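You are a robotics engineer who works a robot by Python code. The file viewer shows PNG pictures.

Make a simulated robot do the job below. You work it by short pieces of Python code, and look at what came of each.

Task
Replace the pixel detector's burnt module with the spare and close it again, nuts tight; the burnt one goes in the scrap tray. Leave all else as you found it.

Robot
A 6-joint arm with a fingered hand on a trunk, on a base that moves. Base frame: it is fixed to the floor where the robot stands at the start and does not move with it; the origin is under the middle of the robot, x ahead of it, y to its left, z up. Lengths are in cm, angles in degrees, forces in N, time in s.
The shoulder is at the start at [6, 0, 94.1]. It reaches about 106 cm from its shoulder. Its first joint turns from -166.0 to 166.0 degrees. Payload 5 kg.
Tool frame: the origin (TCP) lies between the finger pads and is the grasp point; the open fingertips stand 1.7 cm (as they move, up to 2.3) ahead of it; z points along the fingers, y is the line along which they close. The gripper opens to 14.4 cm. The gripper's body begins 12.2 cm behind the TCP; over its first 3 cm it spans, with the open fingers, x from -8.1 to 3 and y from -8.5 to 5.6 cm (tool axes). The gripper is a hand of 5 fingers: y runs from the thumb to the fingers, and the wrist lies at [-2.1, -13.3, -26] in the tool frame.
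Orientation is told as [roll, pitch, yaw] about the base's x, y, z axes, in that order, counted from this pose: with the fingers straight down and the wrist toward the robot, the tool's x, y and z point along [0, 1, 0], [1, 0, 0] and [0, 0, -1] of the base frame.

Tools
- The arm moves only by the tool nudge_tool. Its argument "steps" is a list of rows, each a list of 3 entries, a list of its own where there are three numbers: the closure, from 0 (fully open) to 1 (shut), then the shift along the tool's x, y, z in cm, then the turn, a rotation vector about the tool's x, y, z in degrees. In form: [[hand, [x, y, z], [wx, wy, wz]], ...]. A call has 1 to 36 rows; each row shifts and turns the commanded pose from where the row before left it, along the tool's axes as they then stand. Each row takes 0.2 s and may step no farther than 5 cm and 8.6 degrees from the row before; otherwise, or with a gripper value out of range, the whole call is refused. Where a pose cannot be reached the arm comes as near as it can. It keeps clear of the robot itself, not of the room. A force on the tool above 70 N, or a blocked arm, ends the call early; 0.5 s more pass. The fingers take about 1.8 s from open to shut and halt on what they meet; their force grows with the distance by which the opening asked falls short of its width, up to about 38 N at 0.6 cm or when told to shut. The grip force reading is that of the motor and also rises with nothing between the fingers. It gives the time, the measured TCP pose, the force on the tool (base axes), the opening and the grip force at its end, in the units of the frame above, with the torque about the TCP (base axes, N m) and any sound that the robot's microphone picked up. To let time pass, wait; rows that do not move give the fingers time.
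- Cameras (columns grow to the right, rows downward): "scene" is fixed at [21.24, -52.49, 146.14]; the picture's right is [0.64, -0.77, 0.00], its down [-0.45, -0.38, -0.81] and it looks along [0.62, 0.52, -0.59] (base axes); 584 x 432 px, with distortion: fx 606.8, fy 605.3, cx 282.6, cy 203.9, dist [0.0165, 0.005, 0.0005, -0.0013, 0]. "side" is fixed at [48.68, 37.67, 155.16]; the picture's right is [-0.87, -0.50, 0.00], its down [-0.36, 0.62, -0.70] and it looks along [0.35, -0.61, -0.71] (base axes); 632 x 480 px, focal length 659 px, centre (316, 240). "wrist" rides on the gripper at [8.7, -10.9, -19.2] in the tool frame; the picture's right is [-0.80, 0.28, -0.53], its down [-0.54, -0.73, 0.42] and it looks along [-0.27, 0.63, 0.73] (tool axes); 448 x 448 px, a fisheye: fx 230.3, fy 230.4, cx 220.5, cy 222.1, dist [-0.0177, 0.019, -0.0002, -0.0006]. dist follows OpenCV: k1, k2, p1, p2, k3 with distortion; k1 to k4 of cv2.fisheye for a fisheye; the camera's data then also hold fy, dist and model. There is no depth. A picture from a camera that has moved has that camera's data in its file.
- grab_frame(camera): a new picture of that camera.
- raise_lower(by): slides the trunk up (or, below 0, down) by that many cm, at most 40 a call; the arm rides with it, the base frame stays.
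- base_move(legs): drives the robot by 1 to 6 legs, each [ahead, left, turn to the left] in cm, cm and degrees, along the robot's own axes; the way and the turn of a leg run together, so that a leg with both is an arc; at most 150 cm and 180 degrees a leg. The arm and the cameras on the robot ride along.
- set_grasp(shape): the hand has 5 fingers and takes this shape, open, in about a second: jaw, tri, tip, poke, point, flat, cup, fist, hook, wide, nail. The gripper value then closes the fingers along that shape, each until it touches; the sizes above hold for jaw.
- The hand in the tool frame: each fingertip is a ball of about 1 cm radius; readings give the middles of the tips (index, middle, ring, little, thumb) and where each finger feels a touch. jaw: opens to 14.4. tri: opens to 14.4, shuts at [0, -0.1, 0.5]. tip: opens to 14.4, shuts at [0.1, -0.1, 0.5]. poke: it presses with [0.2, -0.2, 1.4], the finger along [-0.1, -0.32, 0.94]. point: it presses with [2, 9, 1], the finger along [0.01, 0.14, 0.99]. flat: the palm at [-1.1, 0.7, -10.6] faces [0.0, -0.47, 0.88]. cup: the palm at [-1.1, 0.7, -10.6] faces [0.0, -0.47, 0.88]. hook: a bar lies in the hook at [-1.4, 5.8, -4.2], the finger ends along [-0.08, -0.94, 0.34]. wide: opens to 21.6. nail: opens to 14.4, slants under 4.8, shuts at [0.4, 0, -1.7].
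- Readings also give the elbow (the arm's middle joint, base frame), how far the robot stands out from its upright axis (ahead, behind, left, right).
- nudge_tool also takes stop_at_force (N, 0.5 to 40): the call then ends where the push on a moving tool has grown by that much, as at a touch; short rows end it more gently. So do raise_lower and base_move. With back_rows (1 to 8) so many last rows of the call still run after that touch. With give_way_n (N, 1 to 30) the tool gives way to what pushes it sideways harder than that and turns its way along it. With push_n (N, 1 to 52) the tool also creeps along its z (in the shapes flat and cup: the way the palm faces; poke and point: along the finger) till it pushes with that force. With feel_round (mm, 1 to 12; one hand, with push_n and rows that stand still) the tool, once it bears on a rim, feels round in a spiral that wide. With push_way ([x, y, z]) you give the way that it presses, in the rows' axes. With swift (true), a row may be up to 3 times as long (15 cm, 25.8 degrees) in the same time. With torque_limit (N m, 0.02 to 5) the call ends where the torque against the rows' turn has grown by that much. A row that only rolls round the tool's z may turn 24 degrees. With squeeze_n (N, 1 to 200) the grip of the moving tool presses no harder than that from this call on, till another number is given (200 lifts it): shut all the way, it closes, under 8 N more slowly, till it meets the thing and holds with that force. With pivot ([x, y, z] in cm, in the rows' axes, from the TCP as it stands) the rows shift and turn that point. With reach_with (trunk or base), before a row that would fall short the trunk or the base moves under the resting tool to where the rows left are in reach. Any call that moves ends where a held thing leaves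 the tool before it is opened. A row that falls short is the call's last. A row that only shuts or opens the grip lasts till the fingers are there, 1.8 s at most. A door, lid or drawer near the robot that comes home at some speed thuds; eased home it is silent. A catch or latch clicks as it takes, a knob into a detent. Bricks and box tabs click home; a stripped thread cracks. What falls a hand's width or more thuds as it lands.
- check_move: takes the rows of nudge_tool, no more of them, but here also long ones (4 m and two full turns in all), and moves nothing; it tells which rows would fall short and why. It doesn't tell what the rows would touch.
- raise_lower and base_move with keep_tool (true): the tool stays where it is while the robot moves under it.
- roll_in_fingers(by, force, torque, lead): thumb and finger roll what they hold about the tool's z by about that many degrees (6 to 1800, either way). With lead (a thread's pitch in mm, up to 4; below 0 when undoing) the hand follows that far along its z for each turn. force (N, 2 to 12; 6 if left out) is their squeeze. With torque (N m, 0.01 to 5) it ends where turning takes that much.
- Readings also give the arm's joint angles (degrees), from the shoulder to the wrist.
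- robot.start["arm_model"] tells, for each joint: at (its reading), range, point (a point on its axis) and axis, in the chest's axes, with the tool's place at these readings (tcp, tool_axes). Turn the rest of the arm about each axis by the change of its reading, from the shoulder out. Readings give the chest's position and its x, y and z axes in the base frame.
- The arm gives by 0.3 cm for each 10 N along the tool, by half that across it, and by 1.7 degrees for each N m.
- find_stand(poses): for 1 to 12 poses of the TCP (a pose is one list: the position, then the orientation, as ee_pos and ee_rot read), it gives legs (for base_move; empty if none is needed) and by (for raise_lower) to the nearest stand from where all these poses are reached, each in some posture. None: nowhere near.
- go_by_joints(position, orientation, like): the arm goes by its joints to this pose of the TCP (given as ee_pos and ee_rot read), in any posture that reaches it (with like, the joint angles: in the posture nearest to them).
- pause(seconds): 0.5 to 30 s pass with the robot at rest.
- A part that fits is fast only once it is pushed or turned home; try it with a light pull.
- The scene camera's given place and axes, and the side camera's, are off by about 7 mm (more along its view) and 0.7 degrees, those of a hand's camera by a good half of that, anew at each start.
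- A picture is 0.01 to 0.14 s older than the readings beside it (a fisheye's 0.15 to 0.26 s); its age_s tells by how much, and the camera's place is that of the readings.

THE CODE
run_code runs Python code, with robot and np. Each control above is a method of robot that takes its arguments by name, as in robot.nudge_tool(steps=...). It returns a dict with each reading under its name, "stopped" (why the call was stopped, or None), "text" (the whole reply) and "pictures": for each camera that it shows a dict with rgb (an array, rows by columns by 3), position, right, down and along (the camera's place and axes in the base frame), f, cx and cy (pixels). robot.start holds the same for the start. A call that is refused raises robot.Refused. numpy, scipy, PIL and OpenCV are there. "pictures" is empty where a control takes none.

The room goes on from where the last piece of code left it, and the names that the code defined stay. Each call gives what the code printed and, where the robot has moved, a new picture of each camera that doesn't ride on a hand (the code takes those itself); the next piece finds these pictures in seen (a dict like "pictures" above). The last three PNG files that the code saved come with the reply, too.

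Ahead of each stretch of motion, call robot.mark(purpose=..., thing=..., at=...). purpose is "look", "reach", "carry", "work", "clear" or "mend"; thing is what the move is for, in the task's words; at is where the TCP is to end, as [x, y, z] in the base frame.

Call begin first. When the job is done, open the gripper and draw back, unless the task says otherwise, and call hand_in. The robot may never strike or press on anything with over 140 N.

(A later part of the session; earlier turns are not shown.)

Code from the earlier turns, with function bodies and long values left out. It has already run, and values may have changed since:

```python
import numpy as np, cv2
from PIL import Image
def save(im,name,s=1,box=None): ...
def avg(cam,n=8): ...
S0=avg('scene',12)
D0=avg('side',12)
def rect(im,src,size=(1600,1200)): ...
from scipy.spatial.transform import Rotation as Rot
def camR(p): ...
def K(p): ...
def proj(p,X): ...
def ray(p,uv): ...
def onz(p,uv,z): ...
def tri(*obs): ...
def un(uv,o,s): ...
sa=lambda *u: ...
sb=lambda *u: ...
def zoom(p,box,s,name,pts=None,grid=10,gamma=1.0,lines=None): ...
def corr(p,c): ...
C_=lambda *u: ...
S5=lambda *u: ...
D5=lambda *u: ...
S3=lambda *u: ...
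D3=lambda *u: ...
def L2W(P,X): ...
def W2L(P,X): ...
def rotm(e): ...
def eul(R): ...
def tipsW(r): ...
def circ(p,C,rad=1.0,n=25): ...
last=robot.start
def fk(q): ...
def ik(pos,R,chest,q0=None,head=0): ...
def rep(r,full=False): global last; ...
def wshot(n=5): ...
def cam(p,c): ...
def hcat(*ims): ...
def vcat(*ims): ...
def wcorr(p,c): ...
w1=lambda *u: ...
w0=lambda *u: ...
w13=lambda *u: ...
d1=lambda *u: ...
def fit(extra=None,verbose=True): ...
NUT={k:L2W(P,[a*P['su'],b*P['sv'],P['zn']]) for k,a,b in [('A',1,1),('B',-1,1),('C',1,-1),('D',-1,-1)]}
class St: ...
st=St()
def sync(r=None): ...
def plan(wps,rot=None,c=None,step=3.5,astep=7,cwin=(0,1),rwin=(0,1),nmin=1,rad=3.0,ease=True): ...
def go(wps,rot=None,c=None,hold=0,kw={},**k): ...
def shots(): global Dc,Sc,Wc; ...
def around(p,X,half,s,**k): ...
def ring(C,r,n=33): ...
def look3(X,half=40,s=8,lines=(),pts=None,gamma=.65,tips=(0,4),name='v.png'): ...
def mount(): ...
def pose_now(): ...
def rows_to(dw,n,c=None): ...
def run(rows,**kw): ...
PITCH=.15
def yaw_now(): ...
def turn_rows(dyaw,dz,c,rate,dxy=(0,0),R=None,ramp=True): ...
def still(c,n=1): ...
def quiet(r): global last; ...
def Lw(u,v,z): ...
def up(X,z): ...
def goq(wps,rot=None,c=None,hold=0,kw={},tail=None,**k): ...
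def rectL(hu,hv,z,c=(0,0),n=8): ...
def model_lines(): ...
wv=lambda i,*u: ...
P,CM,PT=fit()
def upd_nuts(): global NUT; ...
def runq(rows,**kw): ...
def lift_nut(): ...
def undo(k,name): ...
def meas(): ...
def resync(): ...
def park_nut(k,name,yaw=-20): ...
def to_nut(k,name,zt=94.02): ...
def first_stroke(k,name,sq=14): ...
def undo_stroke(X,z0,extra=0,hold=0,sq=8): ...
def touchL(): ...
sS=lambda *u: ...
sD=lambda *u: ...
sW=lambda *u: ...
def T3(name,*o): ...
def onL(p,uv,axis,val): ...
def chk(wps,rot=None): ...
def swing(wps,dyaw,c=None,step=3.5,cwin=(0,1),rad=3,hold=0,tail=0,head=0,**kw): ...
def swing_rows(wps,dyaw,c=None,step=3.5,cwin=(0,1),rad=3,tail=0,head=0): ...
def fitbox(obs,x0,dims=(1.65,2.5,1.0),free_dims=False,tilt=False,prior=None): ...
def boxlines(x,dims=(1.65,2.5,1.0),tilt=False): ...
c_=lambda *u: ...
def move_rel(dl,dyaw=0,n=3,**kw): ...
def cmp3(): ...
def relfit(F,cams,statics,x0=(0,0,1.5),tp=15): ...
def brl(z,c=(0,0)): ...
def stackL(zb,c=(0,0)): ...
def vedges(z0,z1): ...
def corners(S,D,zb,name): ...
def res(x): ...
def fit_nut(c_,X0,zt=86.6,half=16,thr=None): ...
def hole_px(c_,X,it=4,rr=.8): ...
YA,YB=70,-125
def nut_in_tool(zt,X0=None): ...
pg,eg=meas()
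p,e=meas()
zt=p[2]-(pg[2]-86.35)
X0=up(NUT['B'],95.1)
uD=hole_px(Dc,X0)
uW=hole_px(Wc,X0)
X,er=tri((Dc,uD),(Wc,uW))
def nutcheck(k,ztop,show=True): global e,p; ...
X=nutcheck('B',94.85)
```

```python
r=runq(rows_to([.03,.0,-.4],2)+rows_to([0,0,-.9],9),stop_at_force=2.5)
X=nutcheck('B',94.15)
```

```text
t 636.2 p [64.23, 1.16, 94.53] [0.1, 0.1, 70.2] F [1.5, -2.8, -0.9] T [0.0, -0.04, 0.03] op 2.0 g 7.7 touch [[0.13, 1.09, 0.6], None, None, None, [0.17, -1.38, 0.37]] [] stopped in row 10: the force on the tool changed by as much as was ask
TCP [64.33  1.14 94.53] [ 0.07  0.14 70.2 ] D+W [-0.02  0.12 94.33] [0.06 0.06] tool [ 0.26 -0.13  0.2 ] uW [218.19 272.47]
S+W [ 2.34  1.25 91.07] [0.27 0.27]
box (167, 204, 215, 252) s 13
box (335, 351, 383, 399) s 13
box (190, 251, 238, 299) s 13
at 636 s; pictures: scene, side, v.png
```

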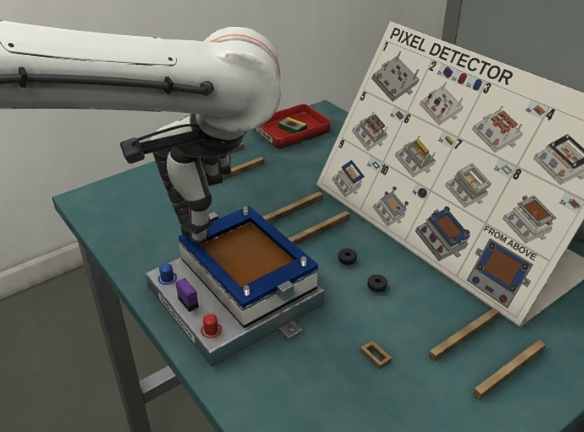

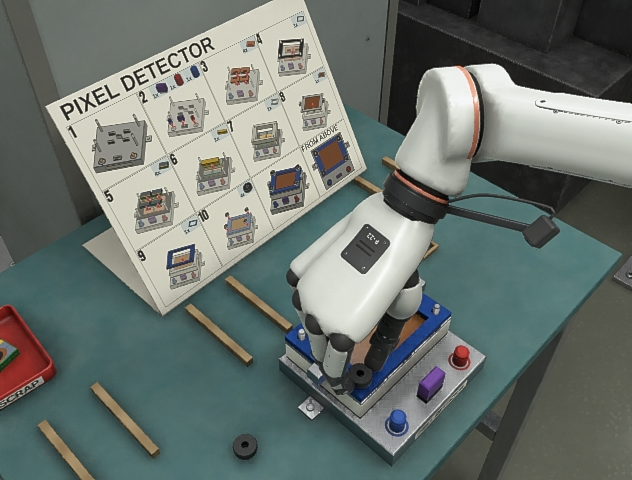

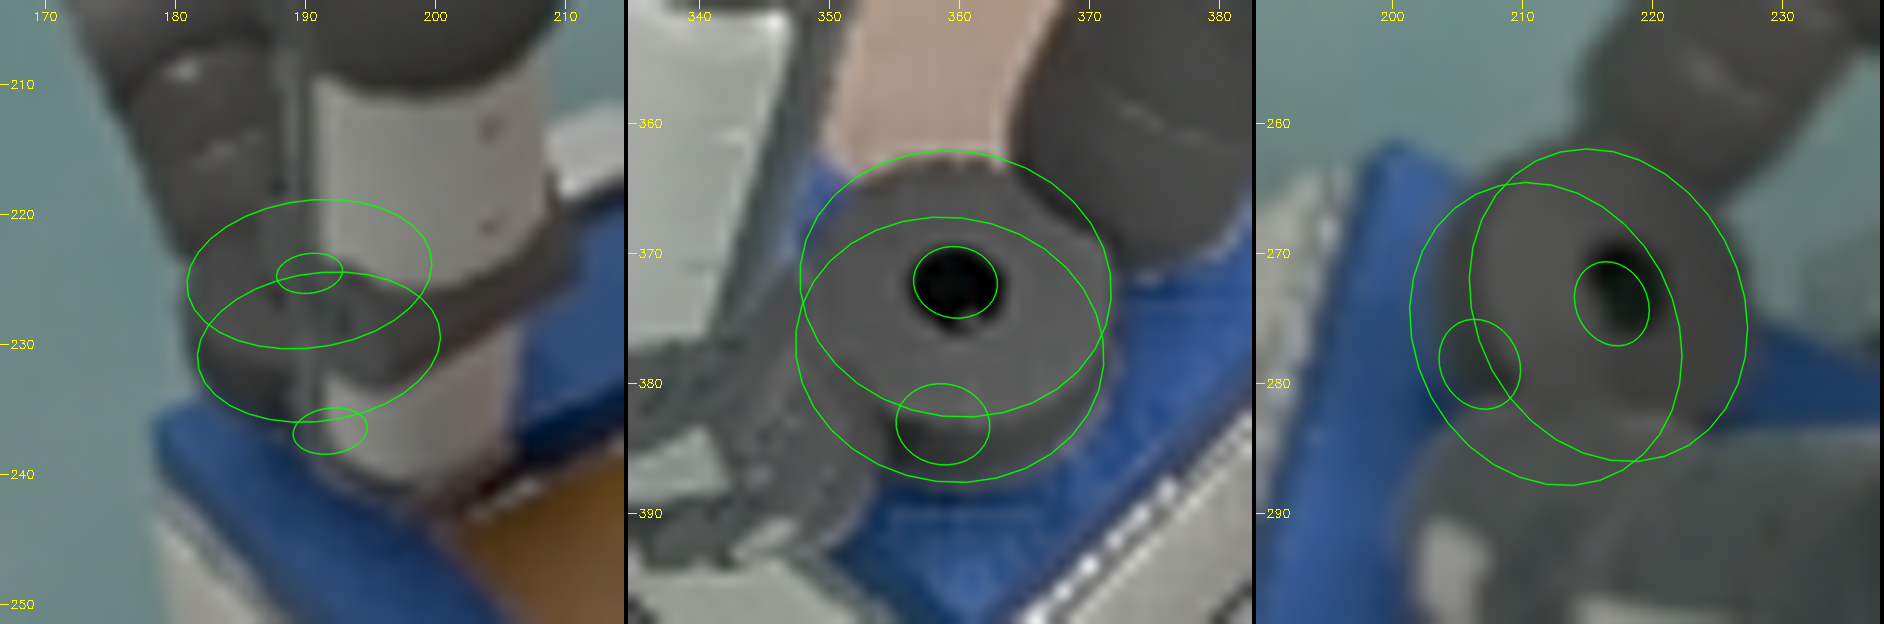

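```python
robot.mark(purpose='work',thing='the near-left nut',at=[float(v) for v in up(NUT['B'],94.2)])
r=runq(rows_to([.03,-.06,-.12],2)+still(1,3),stop_at_force=5)
X=nutcheck('B',94.1)
```

```text
t 637.3 p [64.22, 1.17, 94.5] [0.0, 0.1, 70.2] F [2.25, -1.88, 0.74] T [-0.03, -0.01, -0.01] op 2.0 g 7.9 touch [[0.07, 1.16, 0.6], None, None, None, [0.09, -1.41, 0.45]] [] 
TCP [64.32  1.16 94.5 ] [ 0.02  0.11 70.2 ] D+W [ 0.    0.08 94.25] [0.06 0.06] tool [ 0.21 -0.18  0.25] uW [218.23 273.22]
S+W [ 2.3   1.15 91.12] [0.27 0.27]
box (167, 204, 215, 252) s 13
box (335, 352, 383, 400) s 13
box (190, 251, 238, 299) s 13
at 637 s; pictures: scene, side, v.png
```

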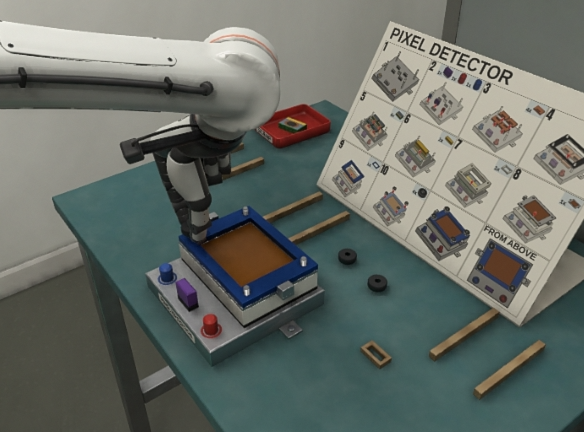

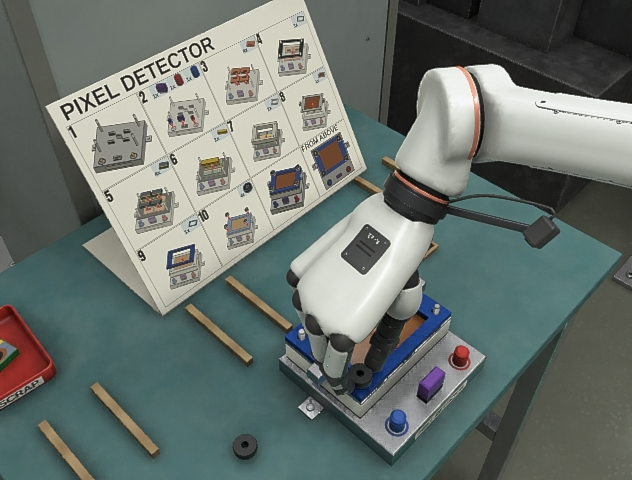

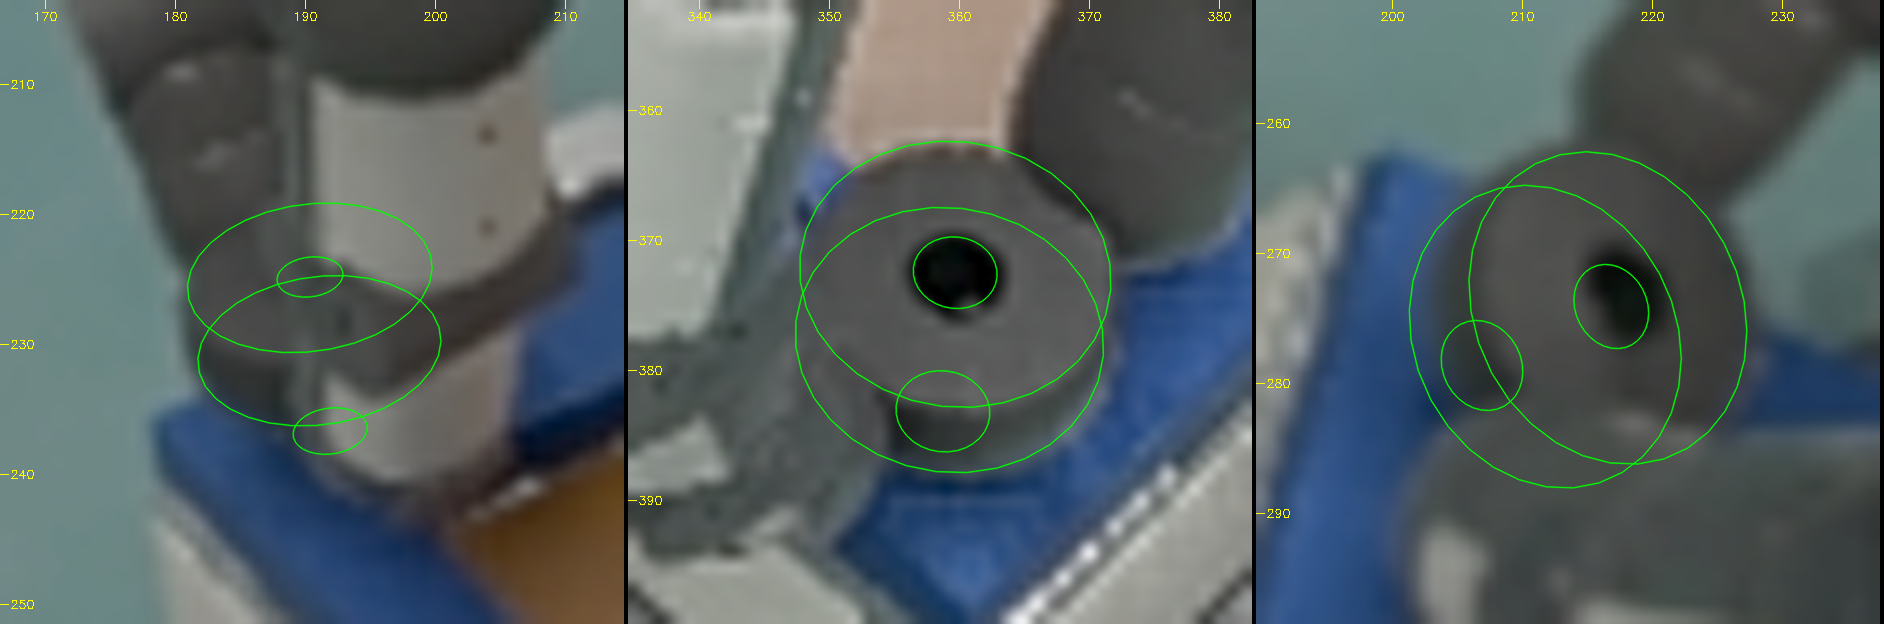

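```python
def piv_rows(dyaw,dz,c,rate,o=(0,0),R=None,dxy=(0,0)):
    rows,R1=turn_rows(dyaw,dz,c,rate,dxy=dxy,R=R);o=np.array([o[0],o[1],0.])
    for r_ in rows:
        d=o-Rot.from_rotvec(np.radians(r_[2])).as_matrix()@o
        r_[1]=[float(v) for v in np.array(r_[1])+d]
    return rows,R1
rows,_=piv_rows(YB-yaw_now(),-.12,1,12,o=(.14,-.14))
try:
    r=runq(rows+still(1,2),stop_at_force=10)
    X=nutcheck('B',94.02)
except robot.Refused as ex: print('refused',ex)
```

```text
t 641.6 p [63.87, 1.09, 94.34] [0.2, 0.2, -124.9] F [-1.58, 1.28, 4.07] T [-0.03, 0.01, 0.07] op 2.0 g 8.1 touch [[-0.02, 1.22, 0.6], None, None, None, [0.02, -1.44, 0.4]] [] 
TCP [63.86  1.18 94.38] [   0.33    0.06 -124.76] D+W [-0.05  0.14 94.17] [0.05 0.05] tool [ 0.15 -0.04  0.21] uW [218.59 272.49]
S+W [ 0.45  0.12 94.62] [0.22 0.22]
box (167, 205, 215, 253) s 13
box (335, 352, 383, 400) s 13
box (190, 249, 238, 297) s 13
at 642 s; pictures: scene, side, v.png
```

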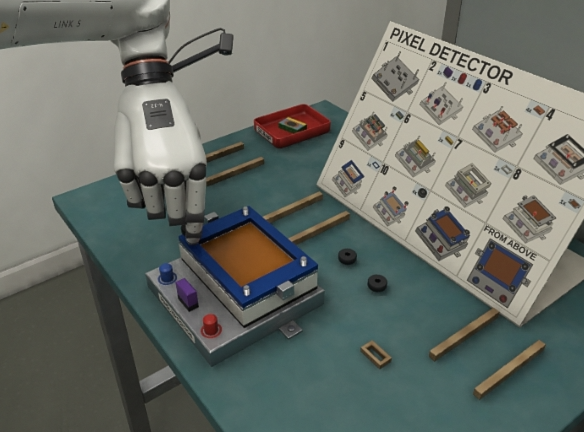

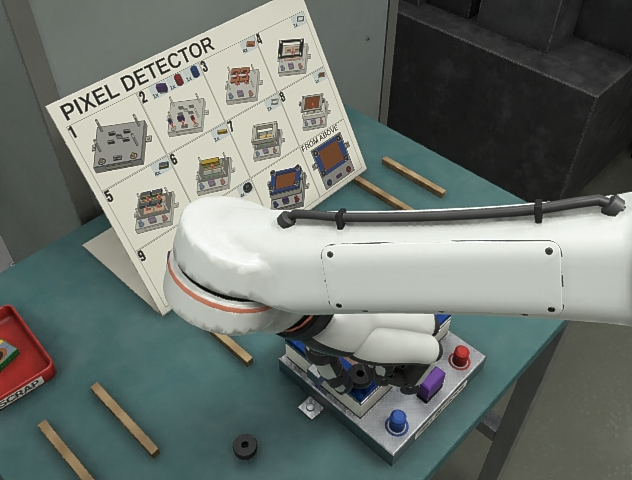

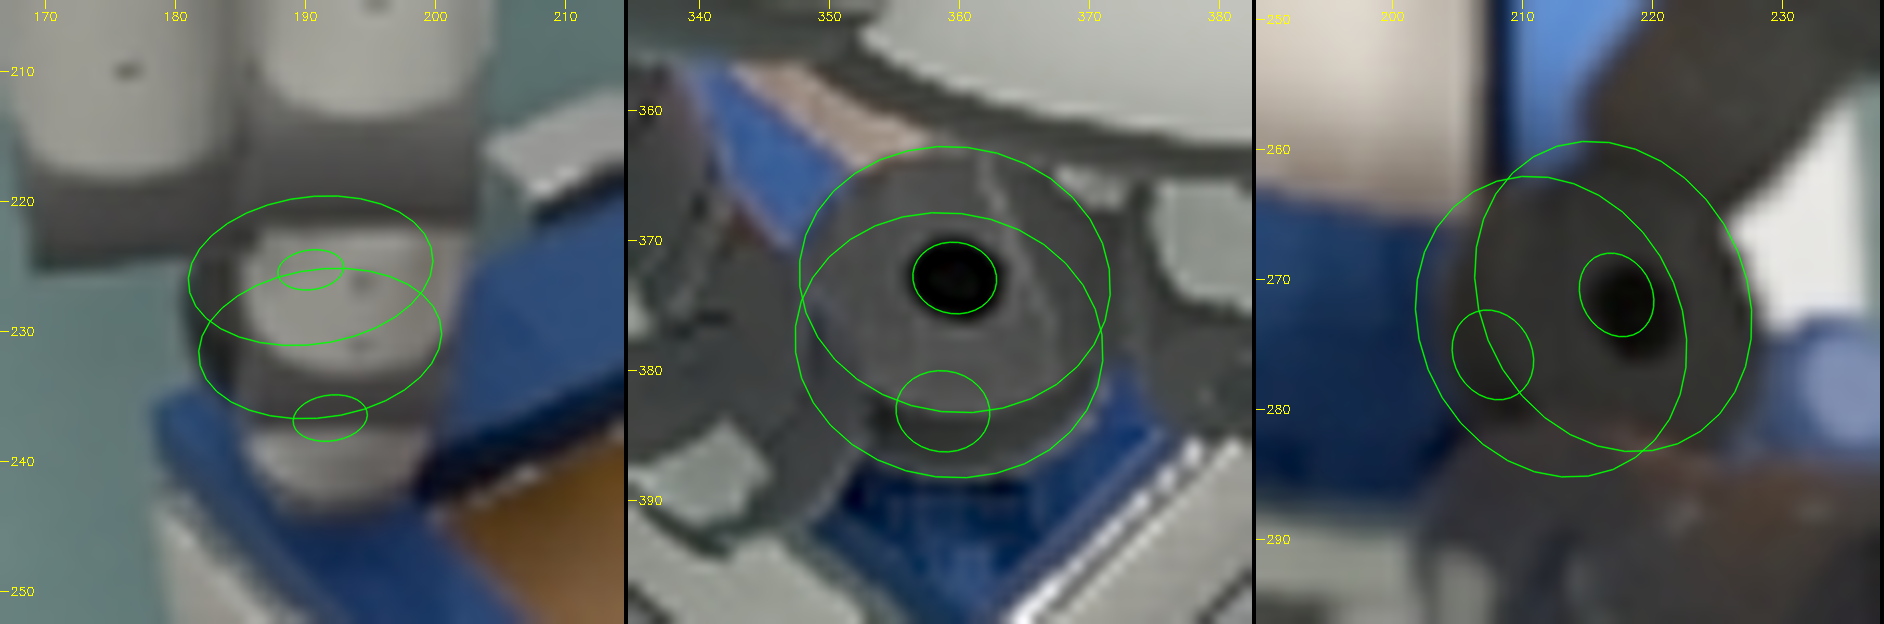

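```python
def z_on_axis(c_,u,X):
    o=c_['position'];d=ray(c_,u);t=((np.array(X[:2])-o[:2])@d[:2])/(d[:2]@d[:2]);q=o+t*d
    return q[2],float(np.cross(np.r_[d[:2],0]/np.linalg.norm(d[:2]),np.r_[q[:2]-X[:2],0])[2])
def nut_z(k,z):
    out=[]
    for c_ in (cam(avg('side',4),'D'),cam(avg('scene',4),'S'),wcorr(wshot(),CM['wc'])):
        u=hole_px(c_,up(NUT[k],z),rr=.7);out.append(np.round(z_on_axis(c_,u,NUT[k]),2).tolist()+u.round(1).tolist())
    return out
def back_rows_(X,z0,gain=.7):
    p,e=meas();F=np.array(last.get('mean force',last['force']))
    pc=p-F*[.015,.015,.03]            # where the arm stands once it lets go
    d=up(X,z0)-pc;d[:2]=np.clip(d[:2]*gain,-.25,.25);d[2]=np.clip(d[2],-.2,.25)
    a,R=turn_rows(YA-yaw_now(),d[2],.73,23,dxy=d[:2]);return still(.73)+a,R
def do_stroke(X,z0,sq=8,gain=.7):
    rows,R=back_rows_(X,z0,gain)
    b,R=turn_rows(YB-YA,PITCH*(YB-YA)/360,1,14,R=R)
    return runq(rows+still(1)+b+still(1,2),squeeze_n=sq,stop_at_force=18)
print(nut_z('B',94.05))
XB=np.array([64.07,1.12,0])
for i,z0 in enumerate((94.38,94.3)):
    r=do_stroke(XB,z0)
    print(meas(),nut_z('B',93.97-.08*i))
    if r['stopped']: break
X=nutcheck('B',93.87)
```

```text
[[94.0, -0.01, 359.7, 373.0], [94.79, 0.02, 189.7, 220.9], [94.13, -0.18, 218.6, 272.5]]
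t 651.2 p [64.04, 1.17, 94.17] [0.1, -0.1, -124.9] F [-2.42, 1.84, 1.93] T [-0.04, 0.06, -0.01] op 2.44 g 7.7 touch [[0.11, 1.17, 0.5], None, None, None, [-0.11, -1.41, 0.33]] [] 
(array([63.88,  1.19, 94.19]), array([   0.17,   -0.11, -124.79])) [[93.97, -0.03, 359.9, 373.1], [94.6, -0.28, 192.0, 221.7], [94.17, -0.22, 220.0, 272.1]]
t 660.3 p [63.92, 1.06, 94.28] [0.3, -0.2, -125.0] F [-2.64, 1.56, 1.5] T [0.01, -0.07, 0.03] op 1.99 g 7.8 touch [[0.13, 1.24, 0.56], None, None, None, [-0.16, -1.47, 0.39]] [] 
(array([63.93,  1.12, 94.29]), array([   0.39,   -0.04, -124.99])) [[93.87, -0.01, 359.7, 373.7], [94.2, 0.96, 183.4, 225.2], [93.9, -0.21, 218.7, 273.5]]
TCP [63.93  1.12 94.29] [   0.39   -0.04 -124.99] D+W [-0.04  0.16 94.  ] [0.09 0.09] tool [ 0.05 -0.07  0.29] uW [218.67 273.73]
S+W [ 0.46  0.25 94.52] [0.11 0.11]
box (167, 205, 215, 253) s 13
box (335, 353, 383, 401) s 13
box (191, 249, 239, 297) s 13
at 660 s; pictures: scene, side, v.png
```

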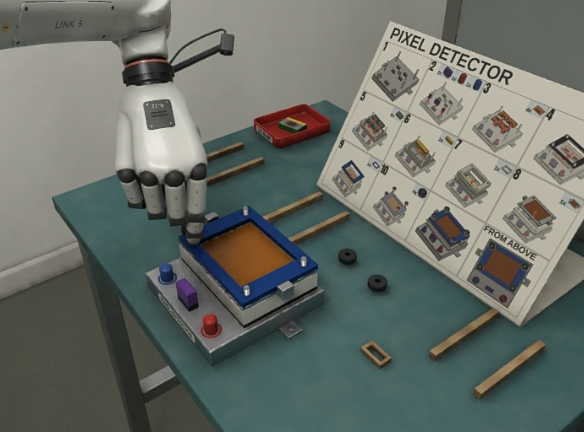

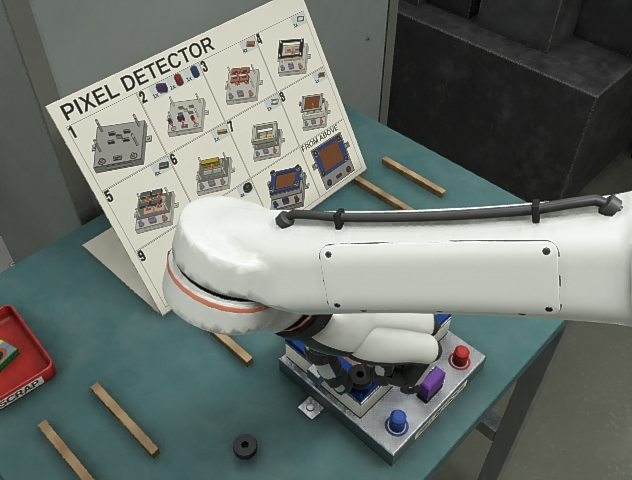

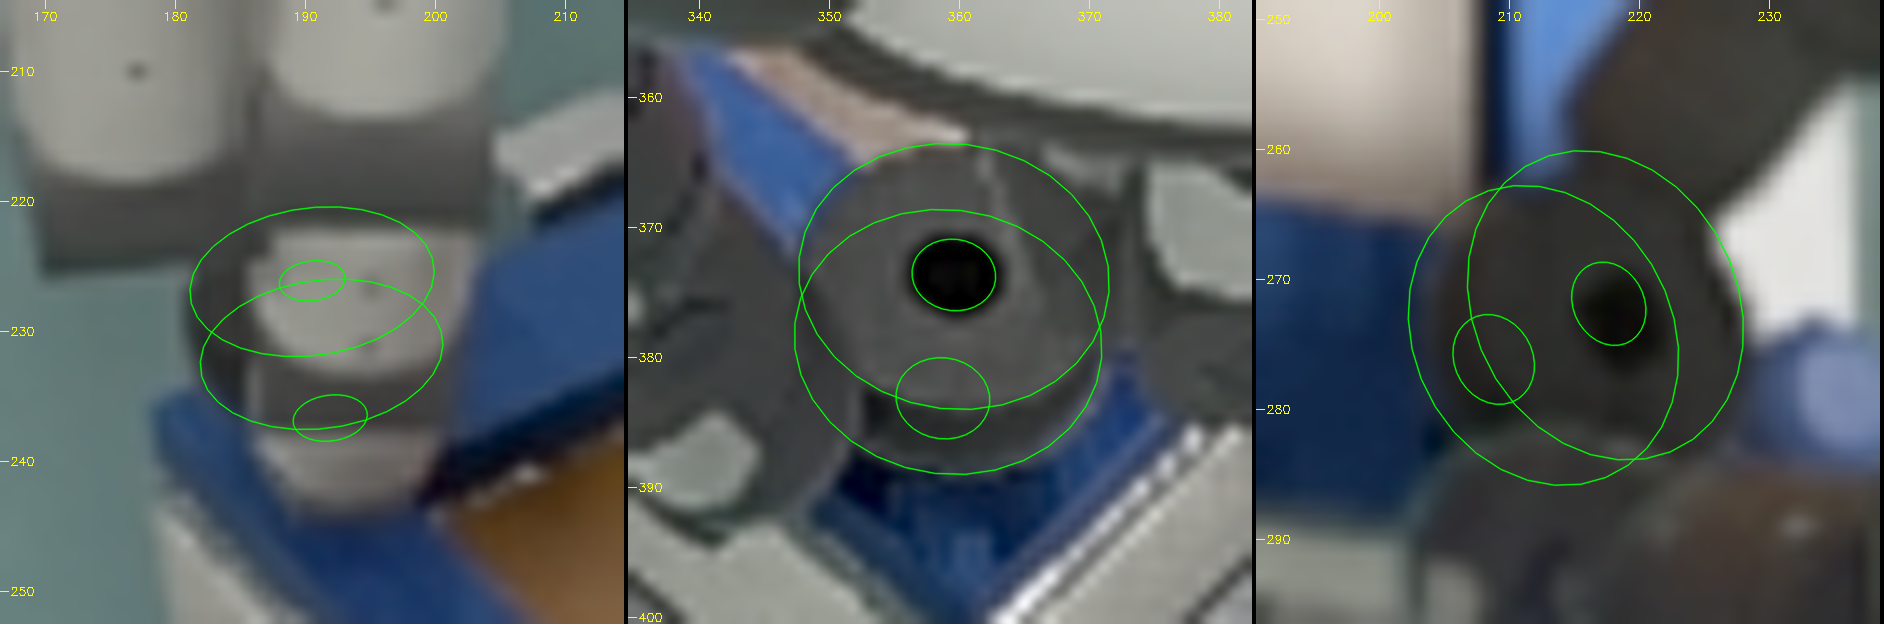

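```python
def asc(c_,k):
    try: return cam(c_,k)
    except Exception as ex: return c_
D0c,S0c=asc(D0,'D'),asc(S0,'S')
ZREF={}
for k in 'ABCD':
    ZREF[k]=[np.round(z_on_axis(c_,hole_px(c_,up(NUT[k],93.5),rr=.7),NUT[k]),2).tolist() for c_ in (D0c,S0c)]
print(ZREF)
for i in range(3):
    r=do_stroke(XB,94.28)
    print(meas(),nut_z('B',93.8-.08*i))
    if r['stopped']: break
X=nutcheck('B',93.63)
Image.fromarray(hcat(*[around(c_,up(NUT['B'],93),24,13,gamma=.65,lines=[ring(up(NUT['B'],93.5),1.3),ring(up(NUT['B'],93.5),.35)]) for c_ in (S0c,D0c)])).save('w.png')
```

```text
{'A': [[93.81, -0.02], [93.57, -0.02]], 'B': [[92.82, -0.68], [93.55, 0.03]], 'C': [[93.68, 0.03], [93.64, 0.04]], 'D': [[93.68, 1.23], [93.62, 0.04]]}
t 669.6 p [64.27, 1.07, 94.09] [0.0, 0.1, -124.9] F [-2.46, 2.67, 1.01] T [0.01, 0.02, 0.05] op 2.4 g 7.9 touch [[0.08, 1.41, 0.52], None, None, None, [-0.12, -1.17, 0.43]] [] 
(array([64.12,  1.16, 94.03]), array([   0.4 ,    0.1 , -124.75])) [[93.81, -0.02, 359.7, 374.0], [94.44, -0.44, 193.3, 222.5], [93.9, -0.12, 221.0, 271.6]]
t 678.7 p [63.96, 1.05, 94.26] [-0.1, 0.2, -125.0] F [-2.74, 2.64, 1.73] T [0.02, 0.05, 0.01] op 2.25 g 7.7 touch [[0.2, 1.31, 0.63], None, None, None, [-0.21, -1.44, 0.61]] [] 
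(array([63.99,  1.13, 94.4 ]), array([   0.2 ,    0.21, -124.97])) [[93.95, -0.07, 360.3, 373.3], [93.35, -2.0, 205.2, 227.4], [93.96, -0.14, 218.6, 272.9]]
t 687.8 p [64.04, 1.04, 93.97] [-0.1, -0.2, -125.0] F [-4.06, 0.56, 1.54] T [0.01, 0.02, -0.02] op 2.24 g 8.4 touch [[0.12, 1.18, 0.59], None, None, None, [-0.11, -1.38, 0.36]] [] 
(array([64.16,  1.19, 93.96]), array([   0.11,   -0.17, -124.95])) [[93.97, -0.12, 360.7, 373.2], [94.36, 0.62, 185.6, 223.9], [93.48, -0.24, 219.9, 273.2]]
TCP [64.16  1.19 93.96] [   0.11   -0.17 -124.95] D+W [-0.07  0.02 93.73] [0.29 0.29] tool [-0.04  0.25  0.23] uW [219.94 273.28]
S+W [ 0.17  0.5  94.05] [0.21 0.21]
box (167, 207, 215, 255) s 13
box (335, 354, 383, 402) s 13
box (193, 248, 241, 296) s 13
box (167, 207, 215, 255) s 13
box (335, 354, 383, 402) s 13
at 688 s; pictures: scene, side, v.png, w.png
```

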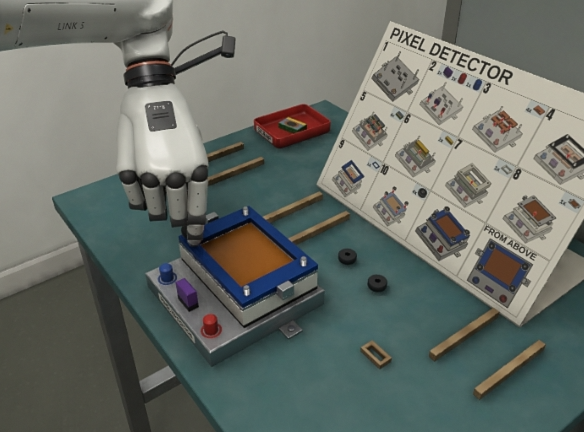

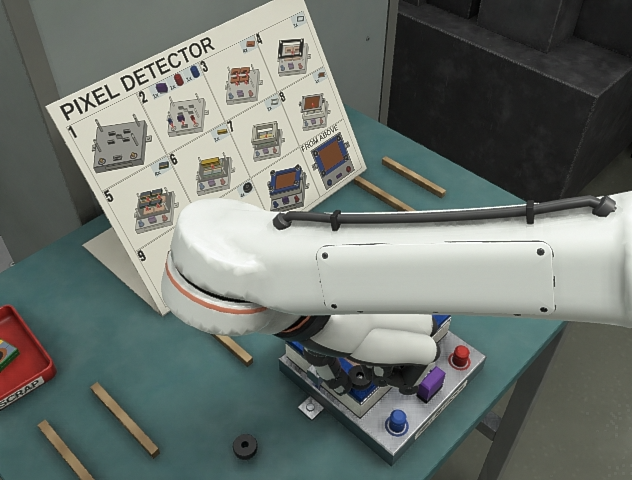

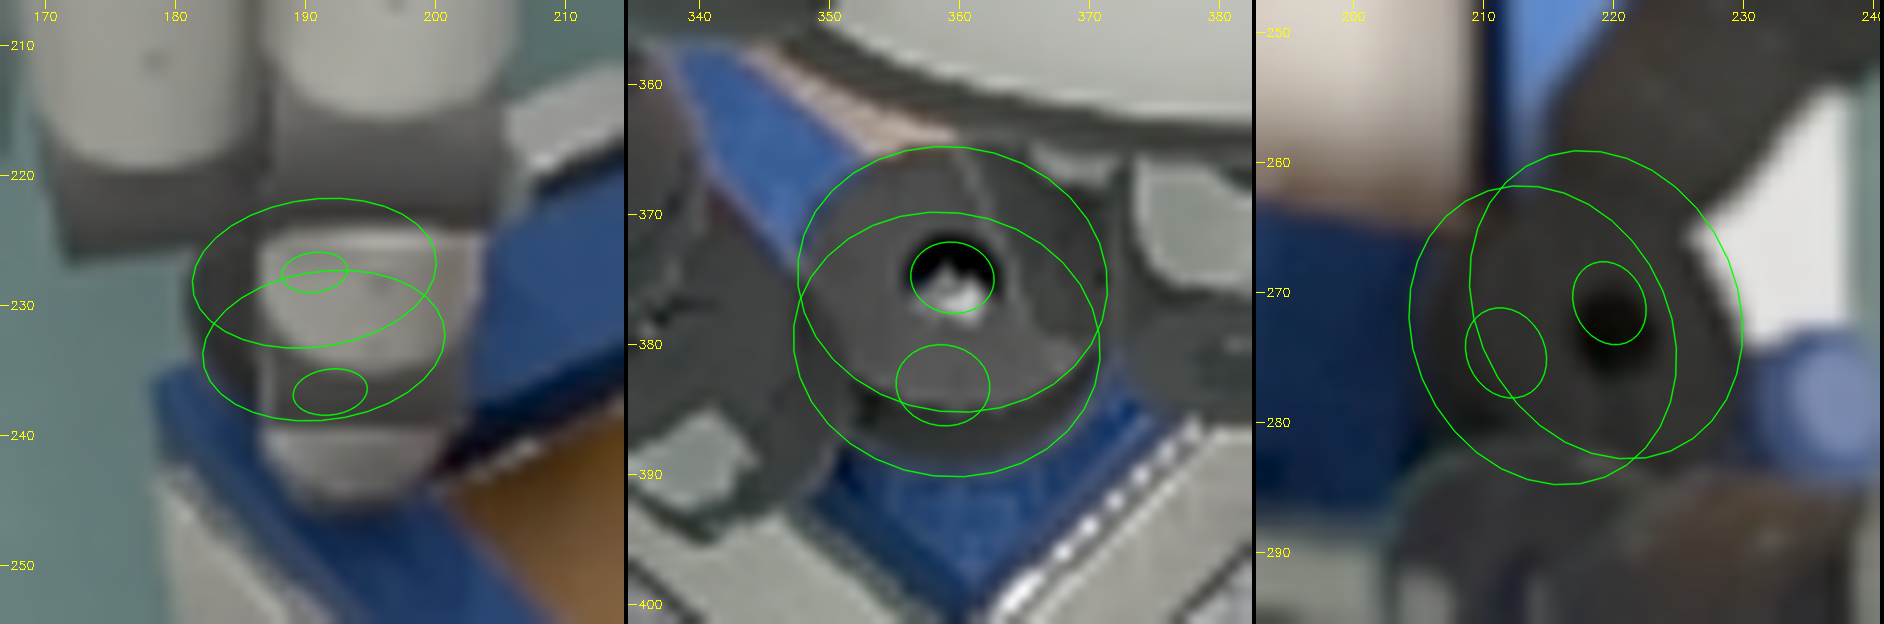

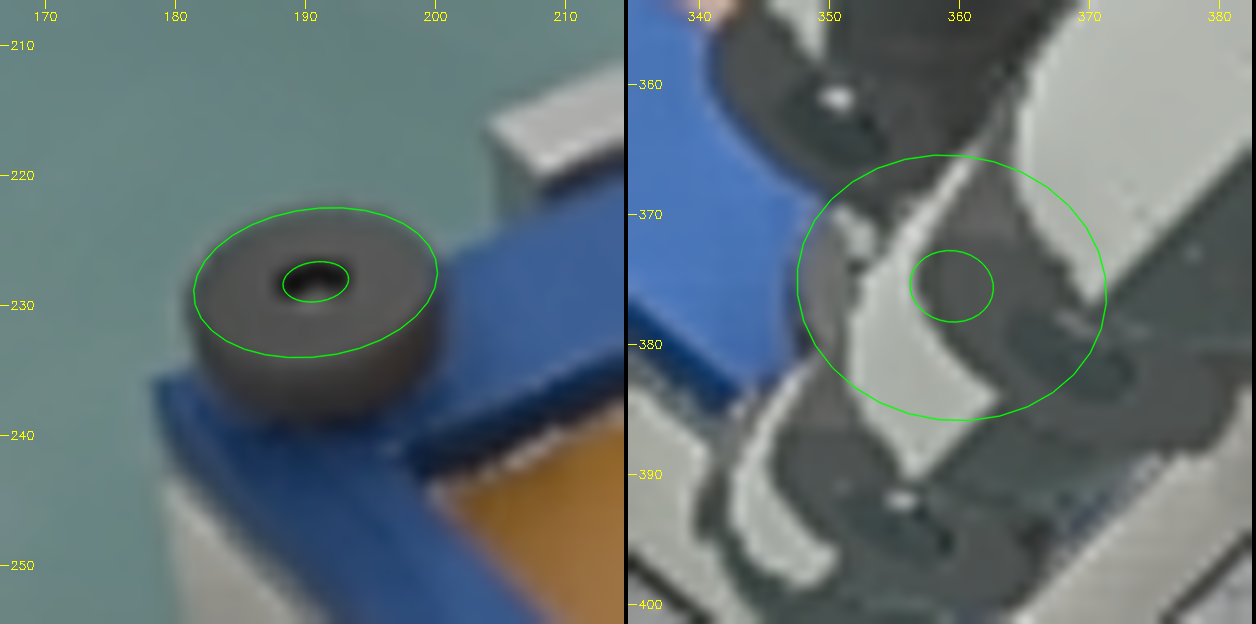

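```python
def back_rows_(X,z0,gain=.4):
    p,e=meas();F=np.array(last.get('mean force',last['force']))
    pc=p-F*[.015,.015,.03];pc=.5*pc+.5*(np.array(last['ee_pos'])-F*[.015,.015,.03])
    d=up(X,z0)-pc;d[:2]=np.clip(d[:2]*gain,-.15,.15);d[2]=np.clip(.08+(d[2]-.08)*.5,-.15,.25)
    op=rows_to([0,0,max(d[2],0)],1,c=.73) if d[2]>.12 else []
    a,R=turn_rows(YA-yaw_now(),d[2]*(not op),.73,23,dxy=d[:2]);return op+still(.73)+a,R
def tight_stroke(X,z0,sq=16,tl=.2,rate=9):
    rows,R=back_rows_(X,z0)
    r=runq(rows+still(1),squeeze_n=sq,stop_at_force=18)
    if r['stopped']: return r
    b,R=turn_rows(YB-yaw_now(),PITCH*(YB-YA)/360,1,rate)
    r=runq(b+still(1,2),torque_limit=tl,stop_at_force=18);print(r['stopped'])
    return r
r=tight_stroke(XB,94.25)
X=nutcheck('B',93.55)
```

```text
t 693.0 p [64.17, 1.01, 94.05] [-0.1, 0.1, 70.0] F [1.7, 1.4, 0.4] T [0.01, 0.04, -0.01] op 2.29 g 15.4 touch [[0.24, 1.53, 0.61], None, None, None, [0.06, -1.29, 0.54]] [] 
t 698.1 p [63.91, 1.02, 94.27] [0.5, -0.1, -125.2] F [-3.86, 3.44, -0.08] T [0.04, 0.02, 0.0] op 2.27 g 16.2 touch [[0.15, 1.23, 0.58], None, None, None, [-0.2, -1.43, 0.56]] [] 
None
TCP [63.91  1.15 94.26] [   0.59   -0.07 -124.96] D+W [-0.06  0.13 93.98] [0.13 0.13] tool [ 0.09 -0.02  0.28] uW [218.43 273.57]
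S+W [ 0.51 -0.65 93.45] [1.11 1.11]
box (167, 207, 215, 255) s 13
box (335, 354, 383, 402) s 13
box (189, 250, 237, 298) s 13
at 698 s; pictures: scene, side, v.png
```

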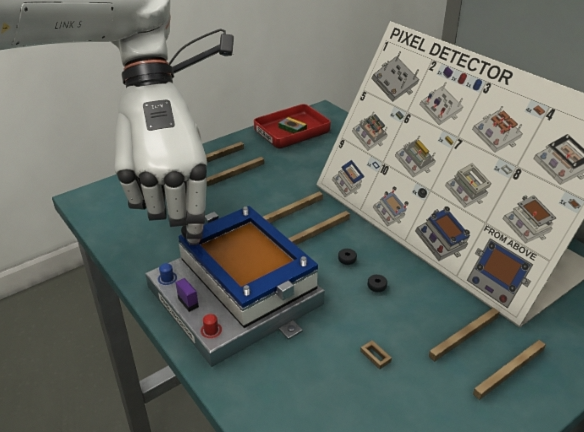

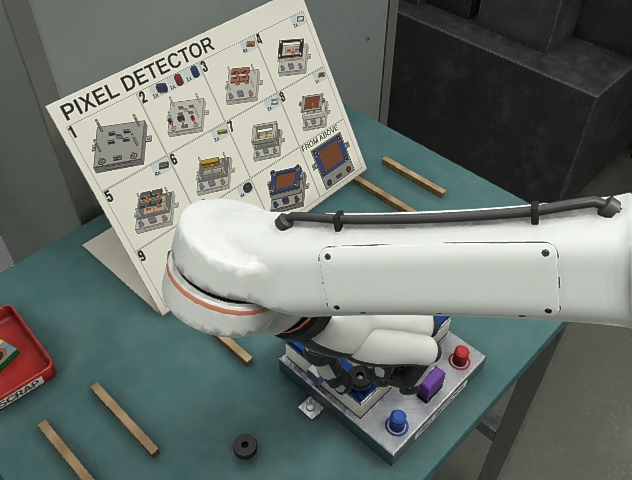

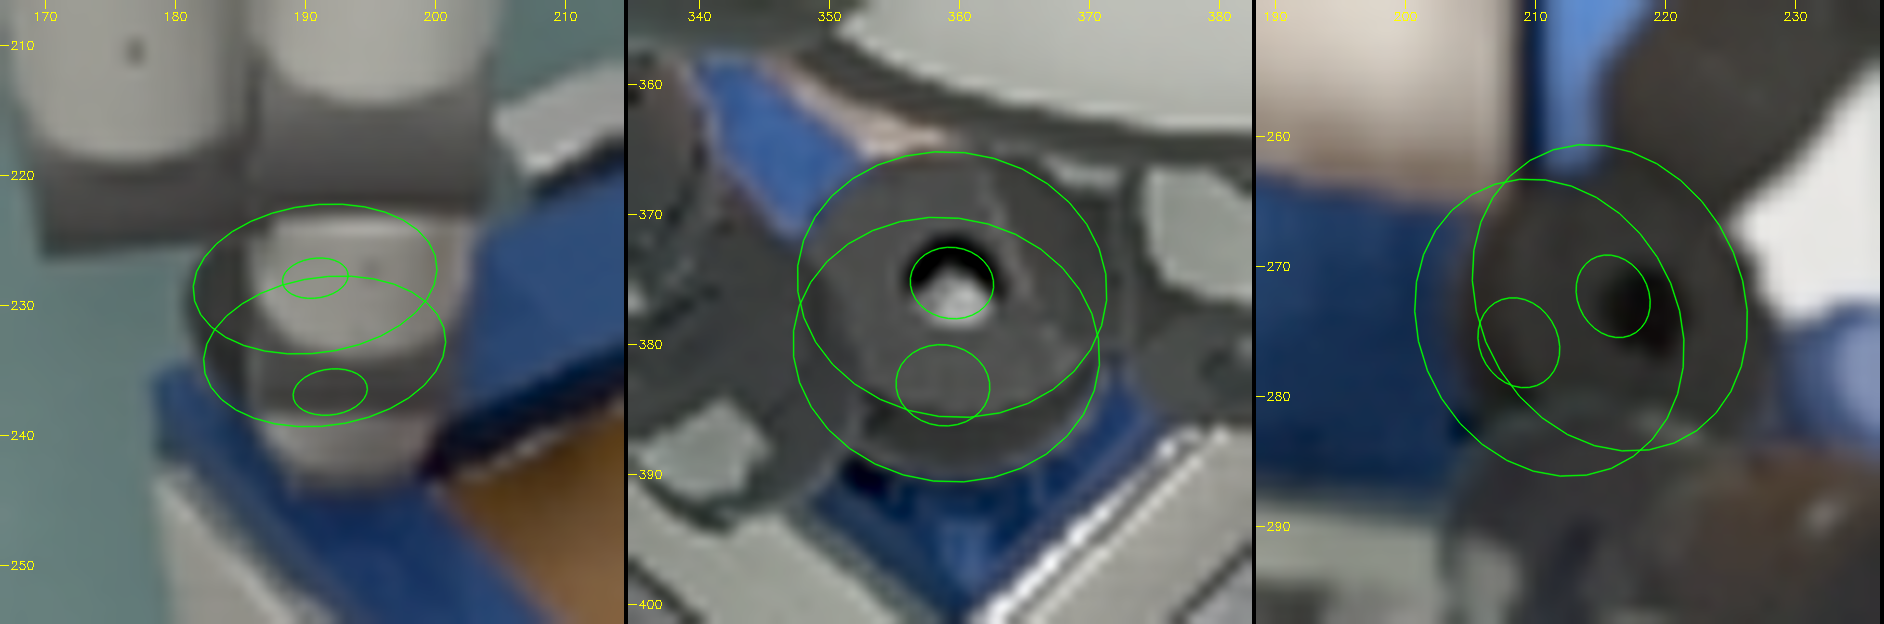

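```python
r=tight_stroke(XB,94.25,rate=11)
X=nutcheck('B',93.5)
```

```text
t 704.5 p [64.18, 0.96, 94.25] [0.1, 0.2, 70.3] F [1.7, 1.7, 0.5] T [0.0, -0.01, 0.0] op 2.05 g 15.6 touch [[0.1, 1.39, 0.6], None, None, None, [0.25, -1.34, 0.58]] [] 
t 709.0 p [63.94, 1.07, 94.19] [0.3, -0.3, -124.9] F [-3.77, 2.9, 2.33] T [0.04, -0.02, 0.02] op 2.18 g 16.4 touch [[0.3, 1.27, 0.6], None, None, None, [-0.24, -1.4, 0.52]] [] 
None
TCP [64.04  1.18 94.21] [   0.46   -0.28 -124.83] D+W [-0.05  0.06 93.75] [0.21 0.21] tool [0.05 0.13 0.45] uW [218.09 273.65]
S+W [ 0.66 -0.57 93.42] [1.06 1.06]
box (167, 208, 215, 256) s 13
box (335, 355, 383, 403) s 13
box (190, 249, 238, 297) s 13
at 709 s; pictures: scene, side, v.png
```

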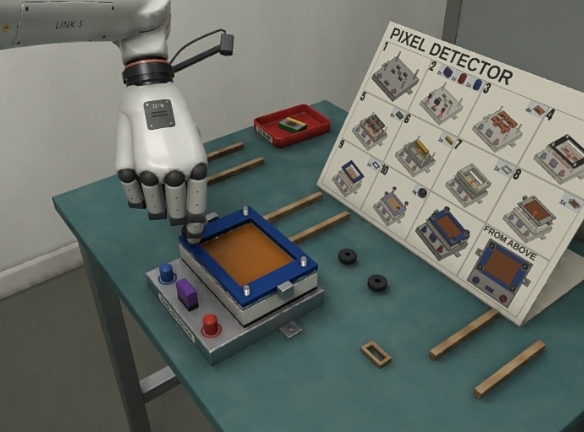

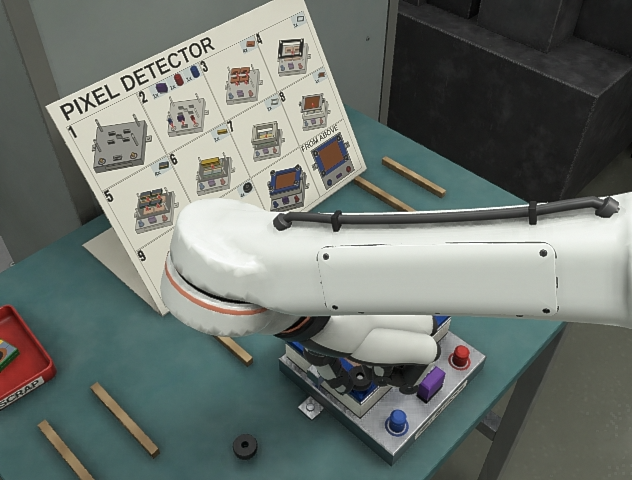

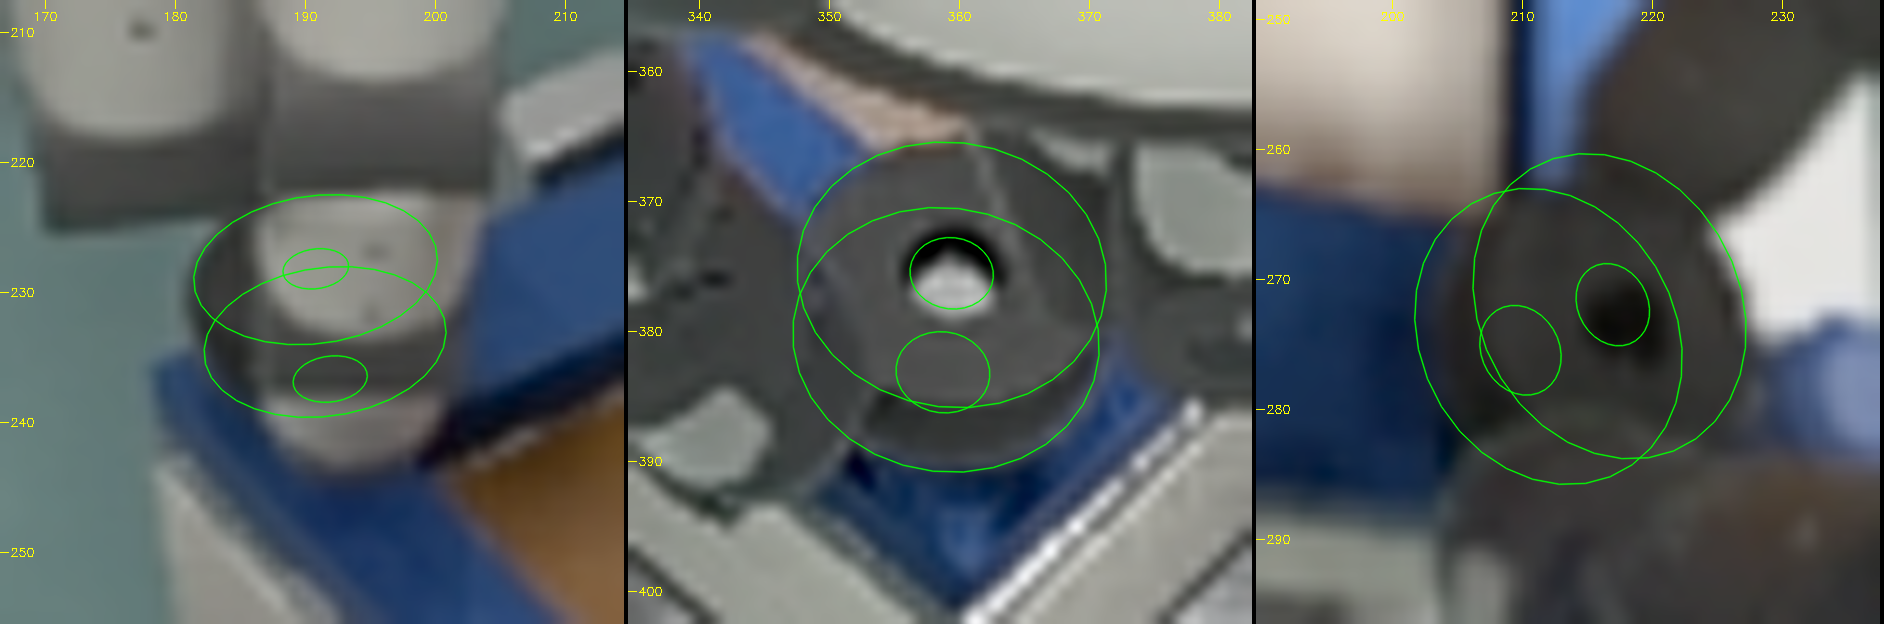

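```python
D_prev=Dc
r=tight_stroke(XB,94.22,rate=9)
X=nutcheck('B',93.5);print(last['text'])
```

```text
t 712.8 p [64.01, 0.29, 94.01] [-1.6, 0.6, -25.4] F [0.3, -7.9, 0.5] T [-0.12, -0.02, -0.24] op 4.03 g 0.1 touch [[0.33, 3.42, 1.82], None, None, None, None] [] stopped in row 7: the force on the tool changed by as much as was aske
TCP [63.79  0.32 93.81] [ -1.43   0.71 -25.46] D+W [ 0.41 -0.94 92.12] [0.01 0.01] tool [0.08 0.75 1.68] uW [214.24 269.58]
S+W [-0.02  0.   93.56] [0.01 0.01]
box (167, 208, 215, 256) s 13
box (335, 355, 383, 403) s 13
box (187, 247, 235, 295) s 13
clock: 712.8
ee_pos: [64.01, 0.29, 94.01]
ee_rot: [-1.6, 0.6, -25.4]
force: [0.3, -7.9, 0.5]
torque: [-0.12, -0.02, -0.24]
opening: 4.03
grip_force: 0.1
shape: tip
fingertips: [[-0.09, 3.2, 0.59], [-1.18, -0.44, -6.72], [-3.62, -0.98, -7.9], [-5.18, -1.17, -8.85], [-0.02, -3.1, 0.44]]
touch: [[0.33, 3.42, 1.82], -, -, -, -]
joint angles: [-8.8, -22.0, 0.0, 128.9, -43.4, 54.0, 34.7]
elbow: [11.6, -1.46, 128.11]
joints allow a turn about the tool's z of: [200.0, -140.0]
trunk travel left (down, up): [-35.0, 24.0]
robot x, y, heading: [15.21, 0.07, -0.1]
stands out: [55.5, 31.9, 31.9, 31.9]
chest position: [15.05, 0.04, 94.05]
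chest axes: [[1.0, -0.001, -0.0001], [0.001, 1.0, 0.0001], [0.0001, -0.0001, 1.0]]
stopped in row 7: the force on the tool changed by as much as was asked; the commanded pose now lies on the row's line, as far along as the tool got
at 713 s; pictures: scene, side, v.png
```

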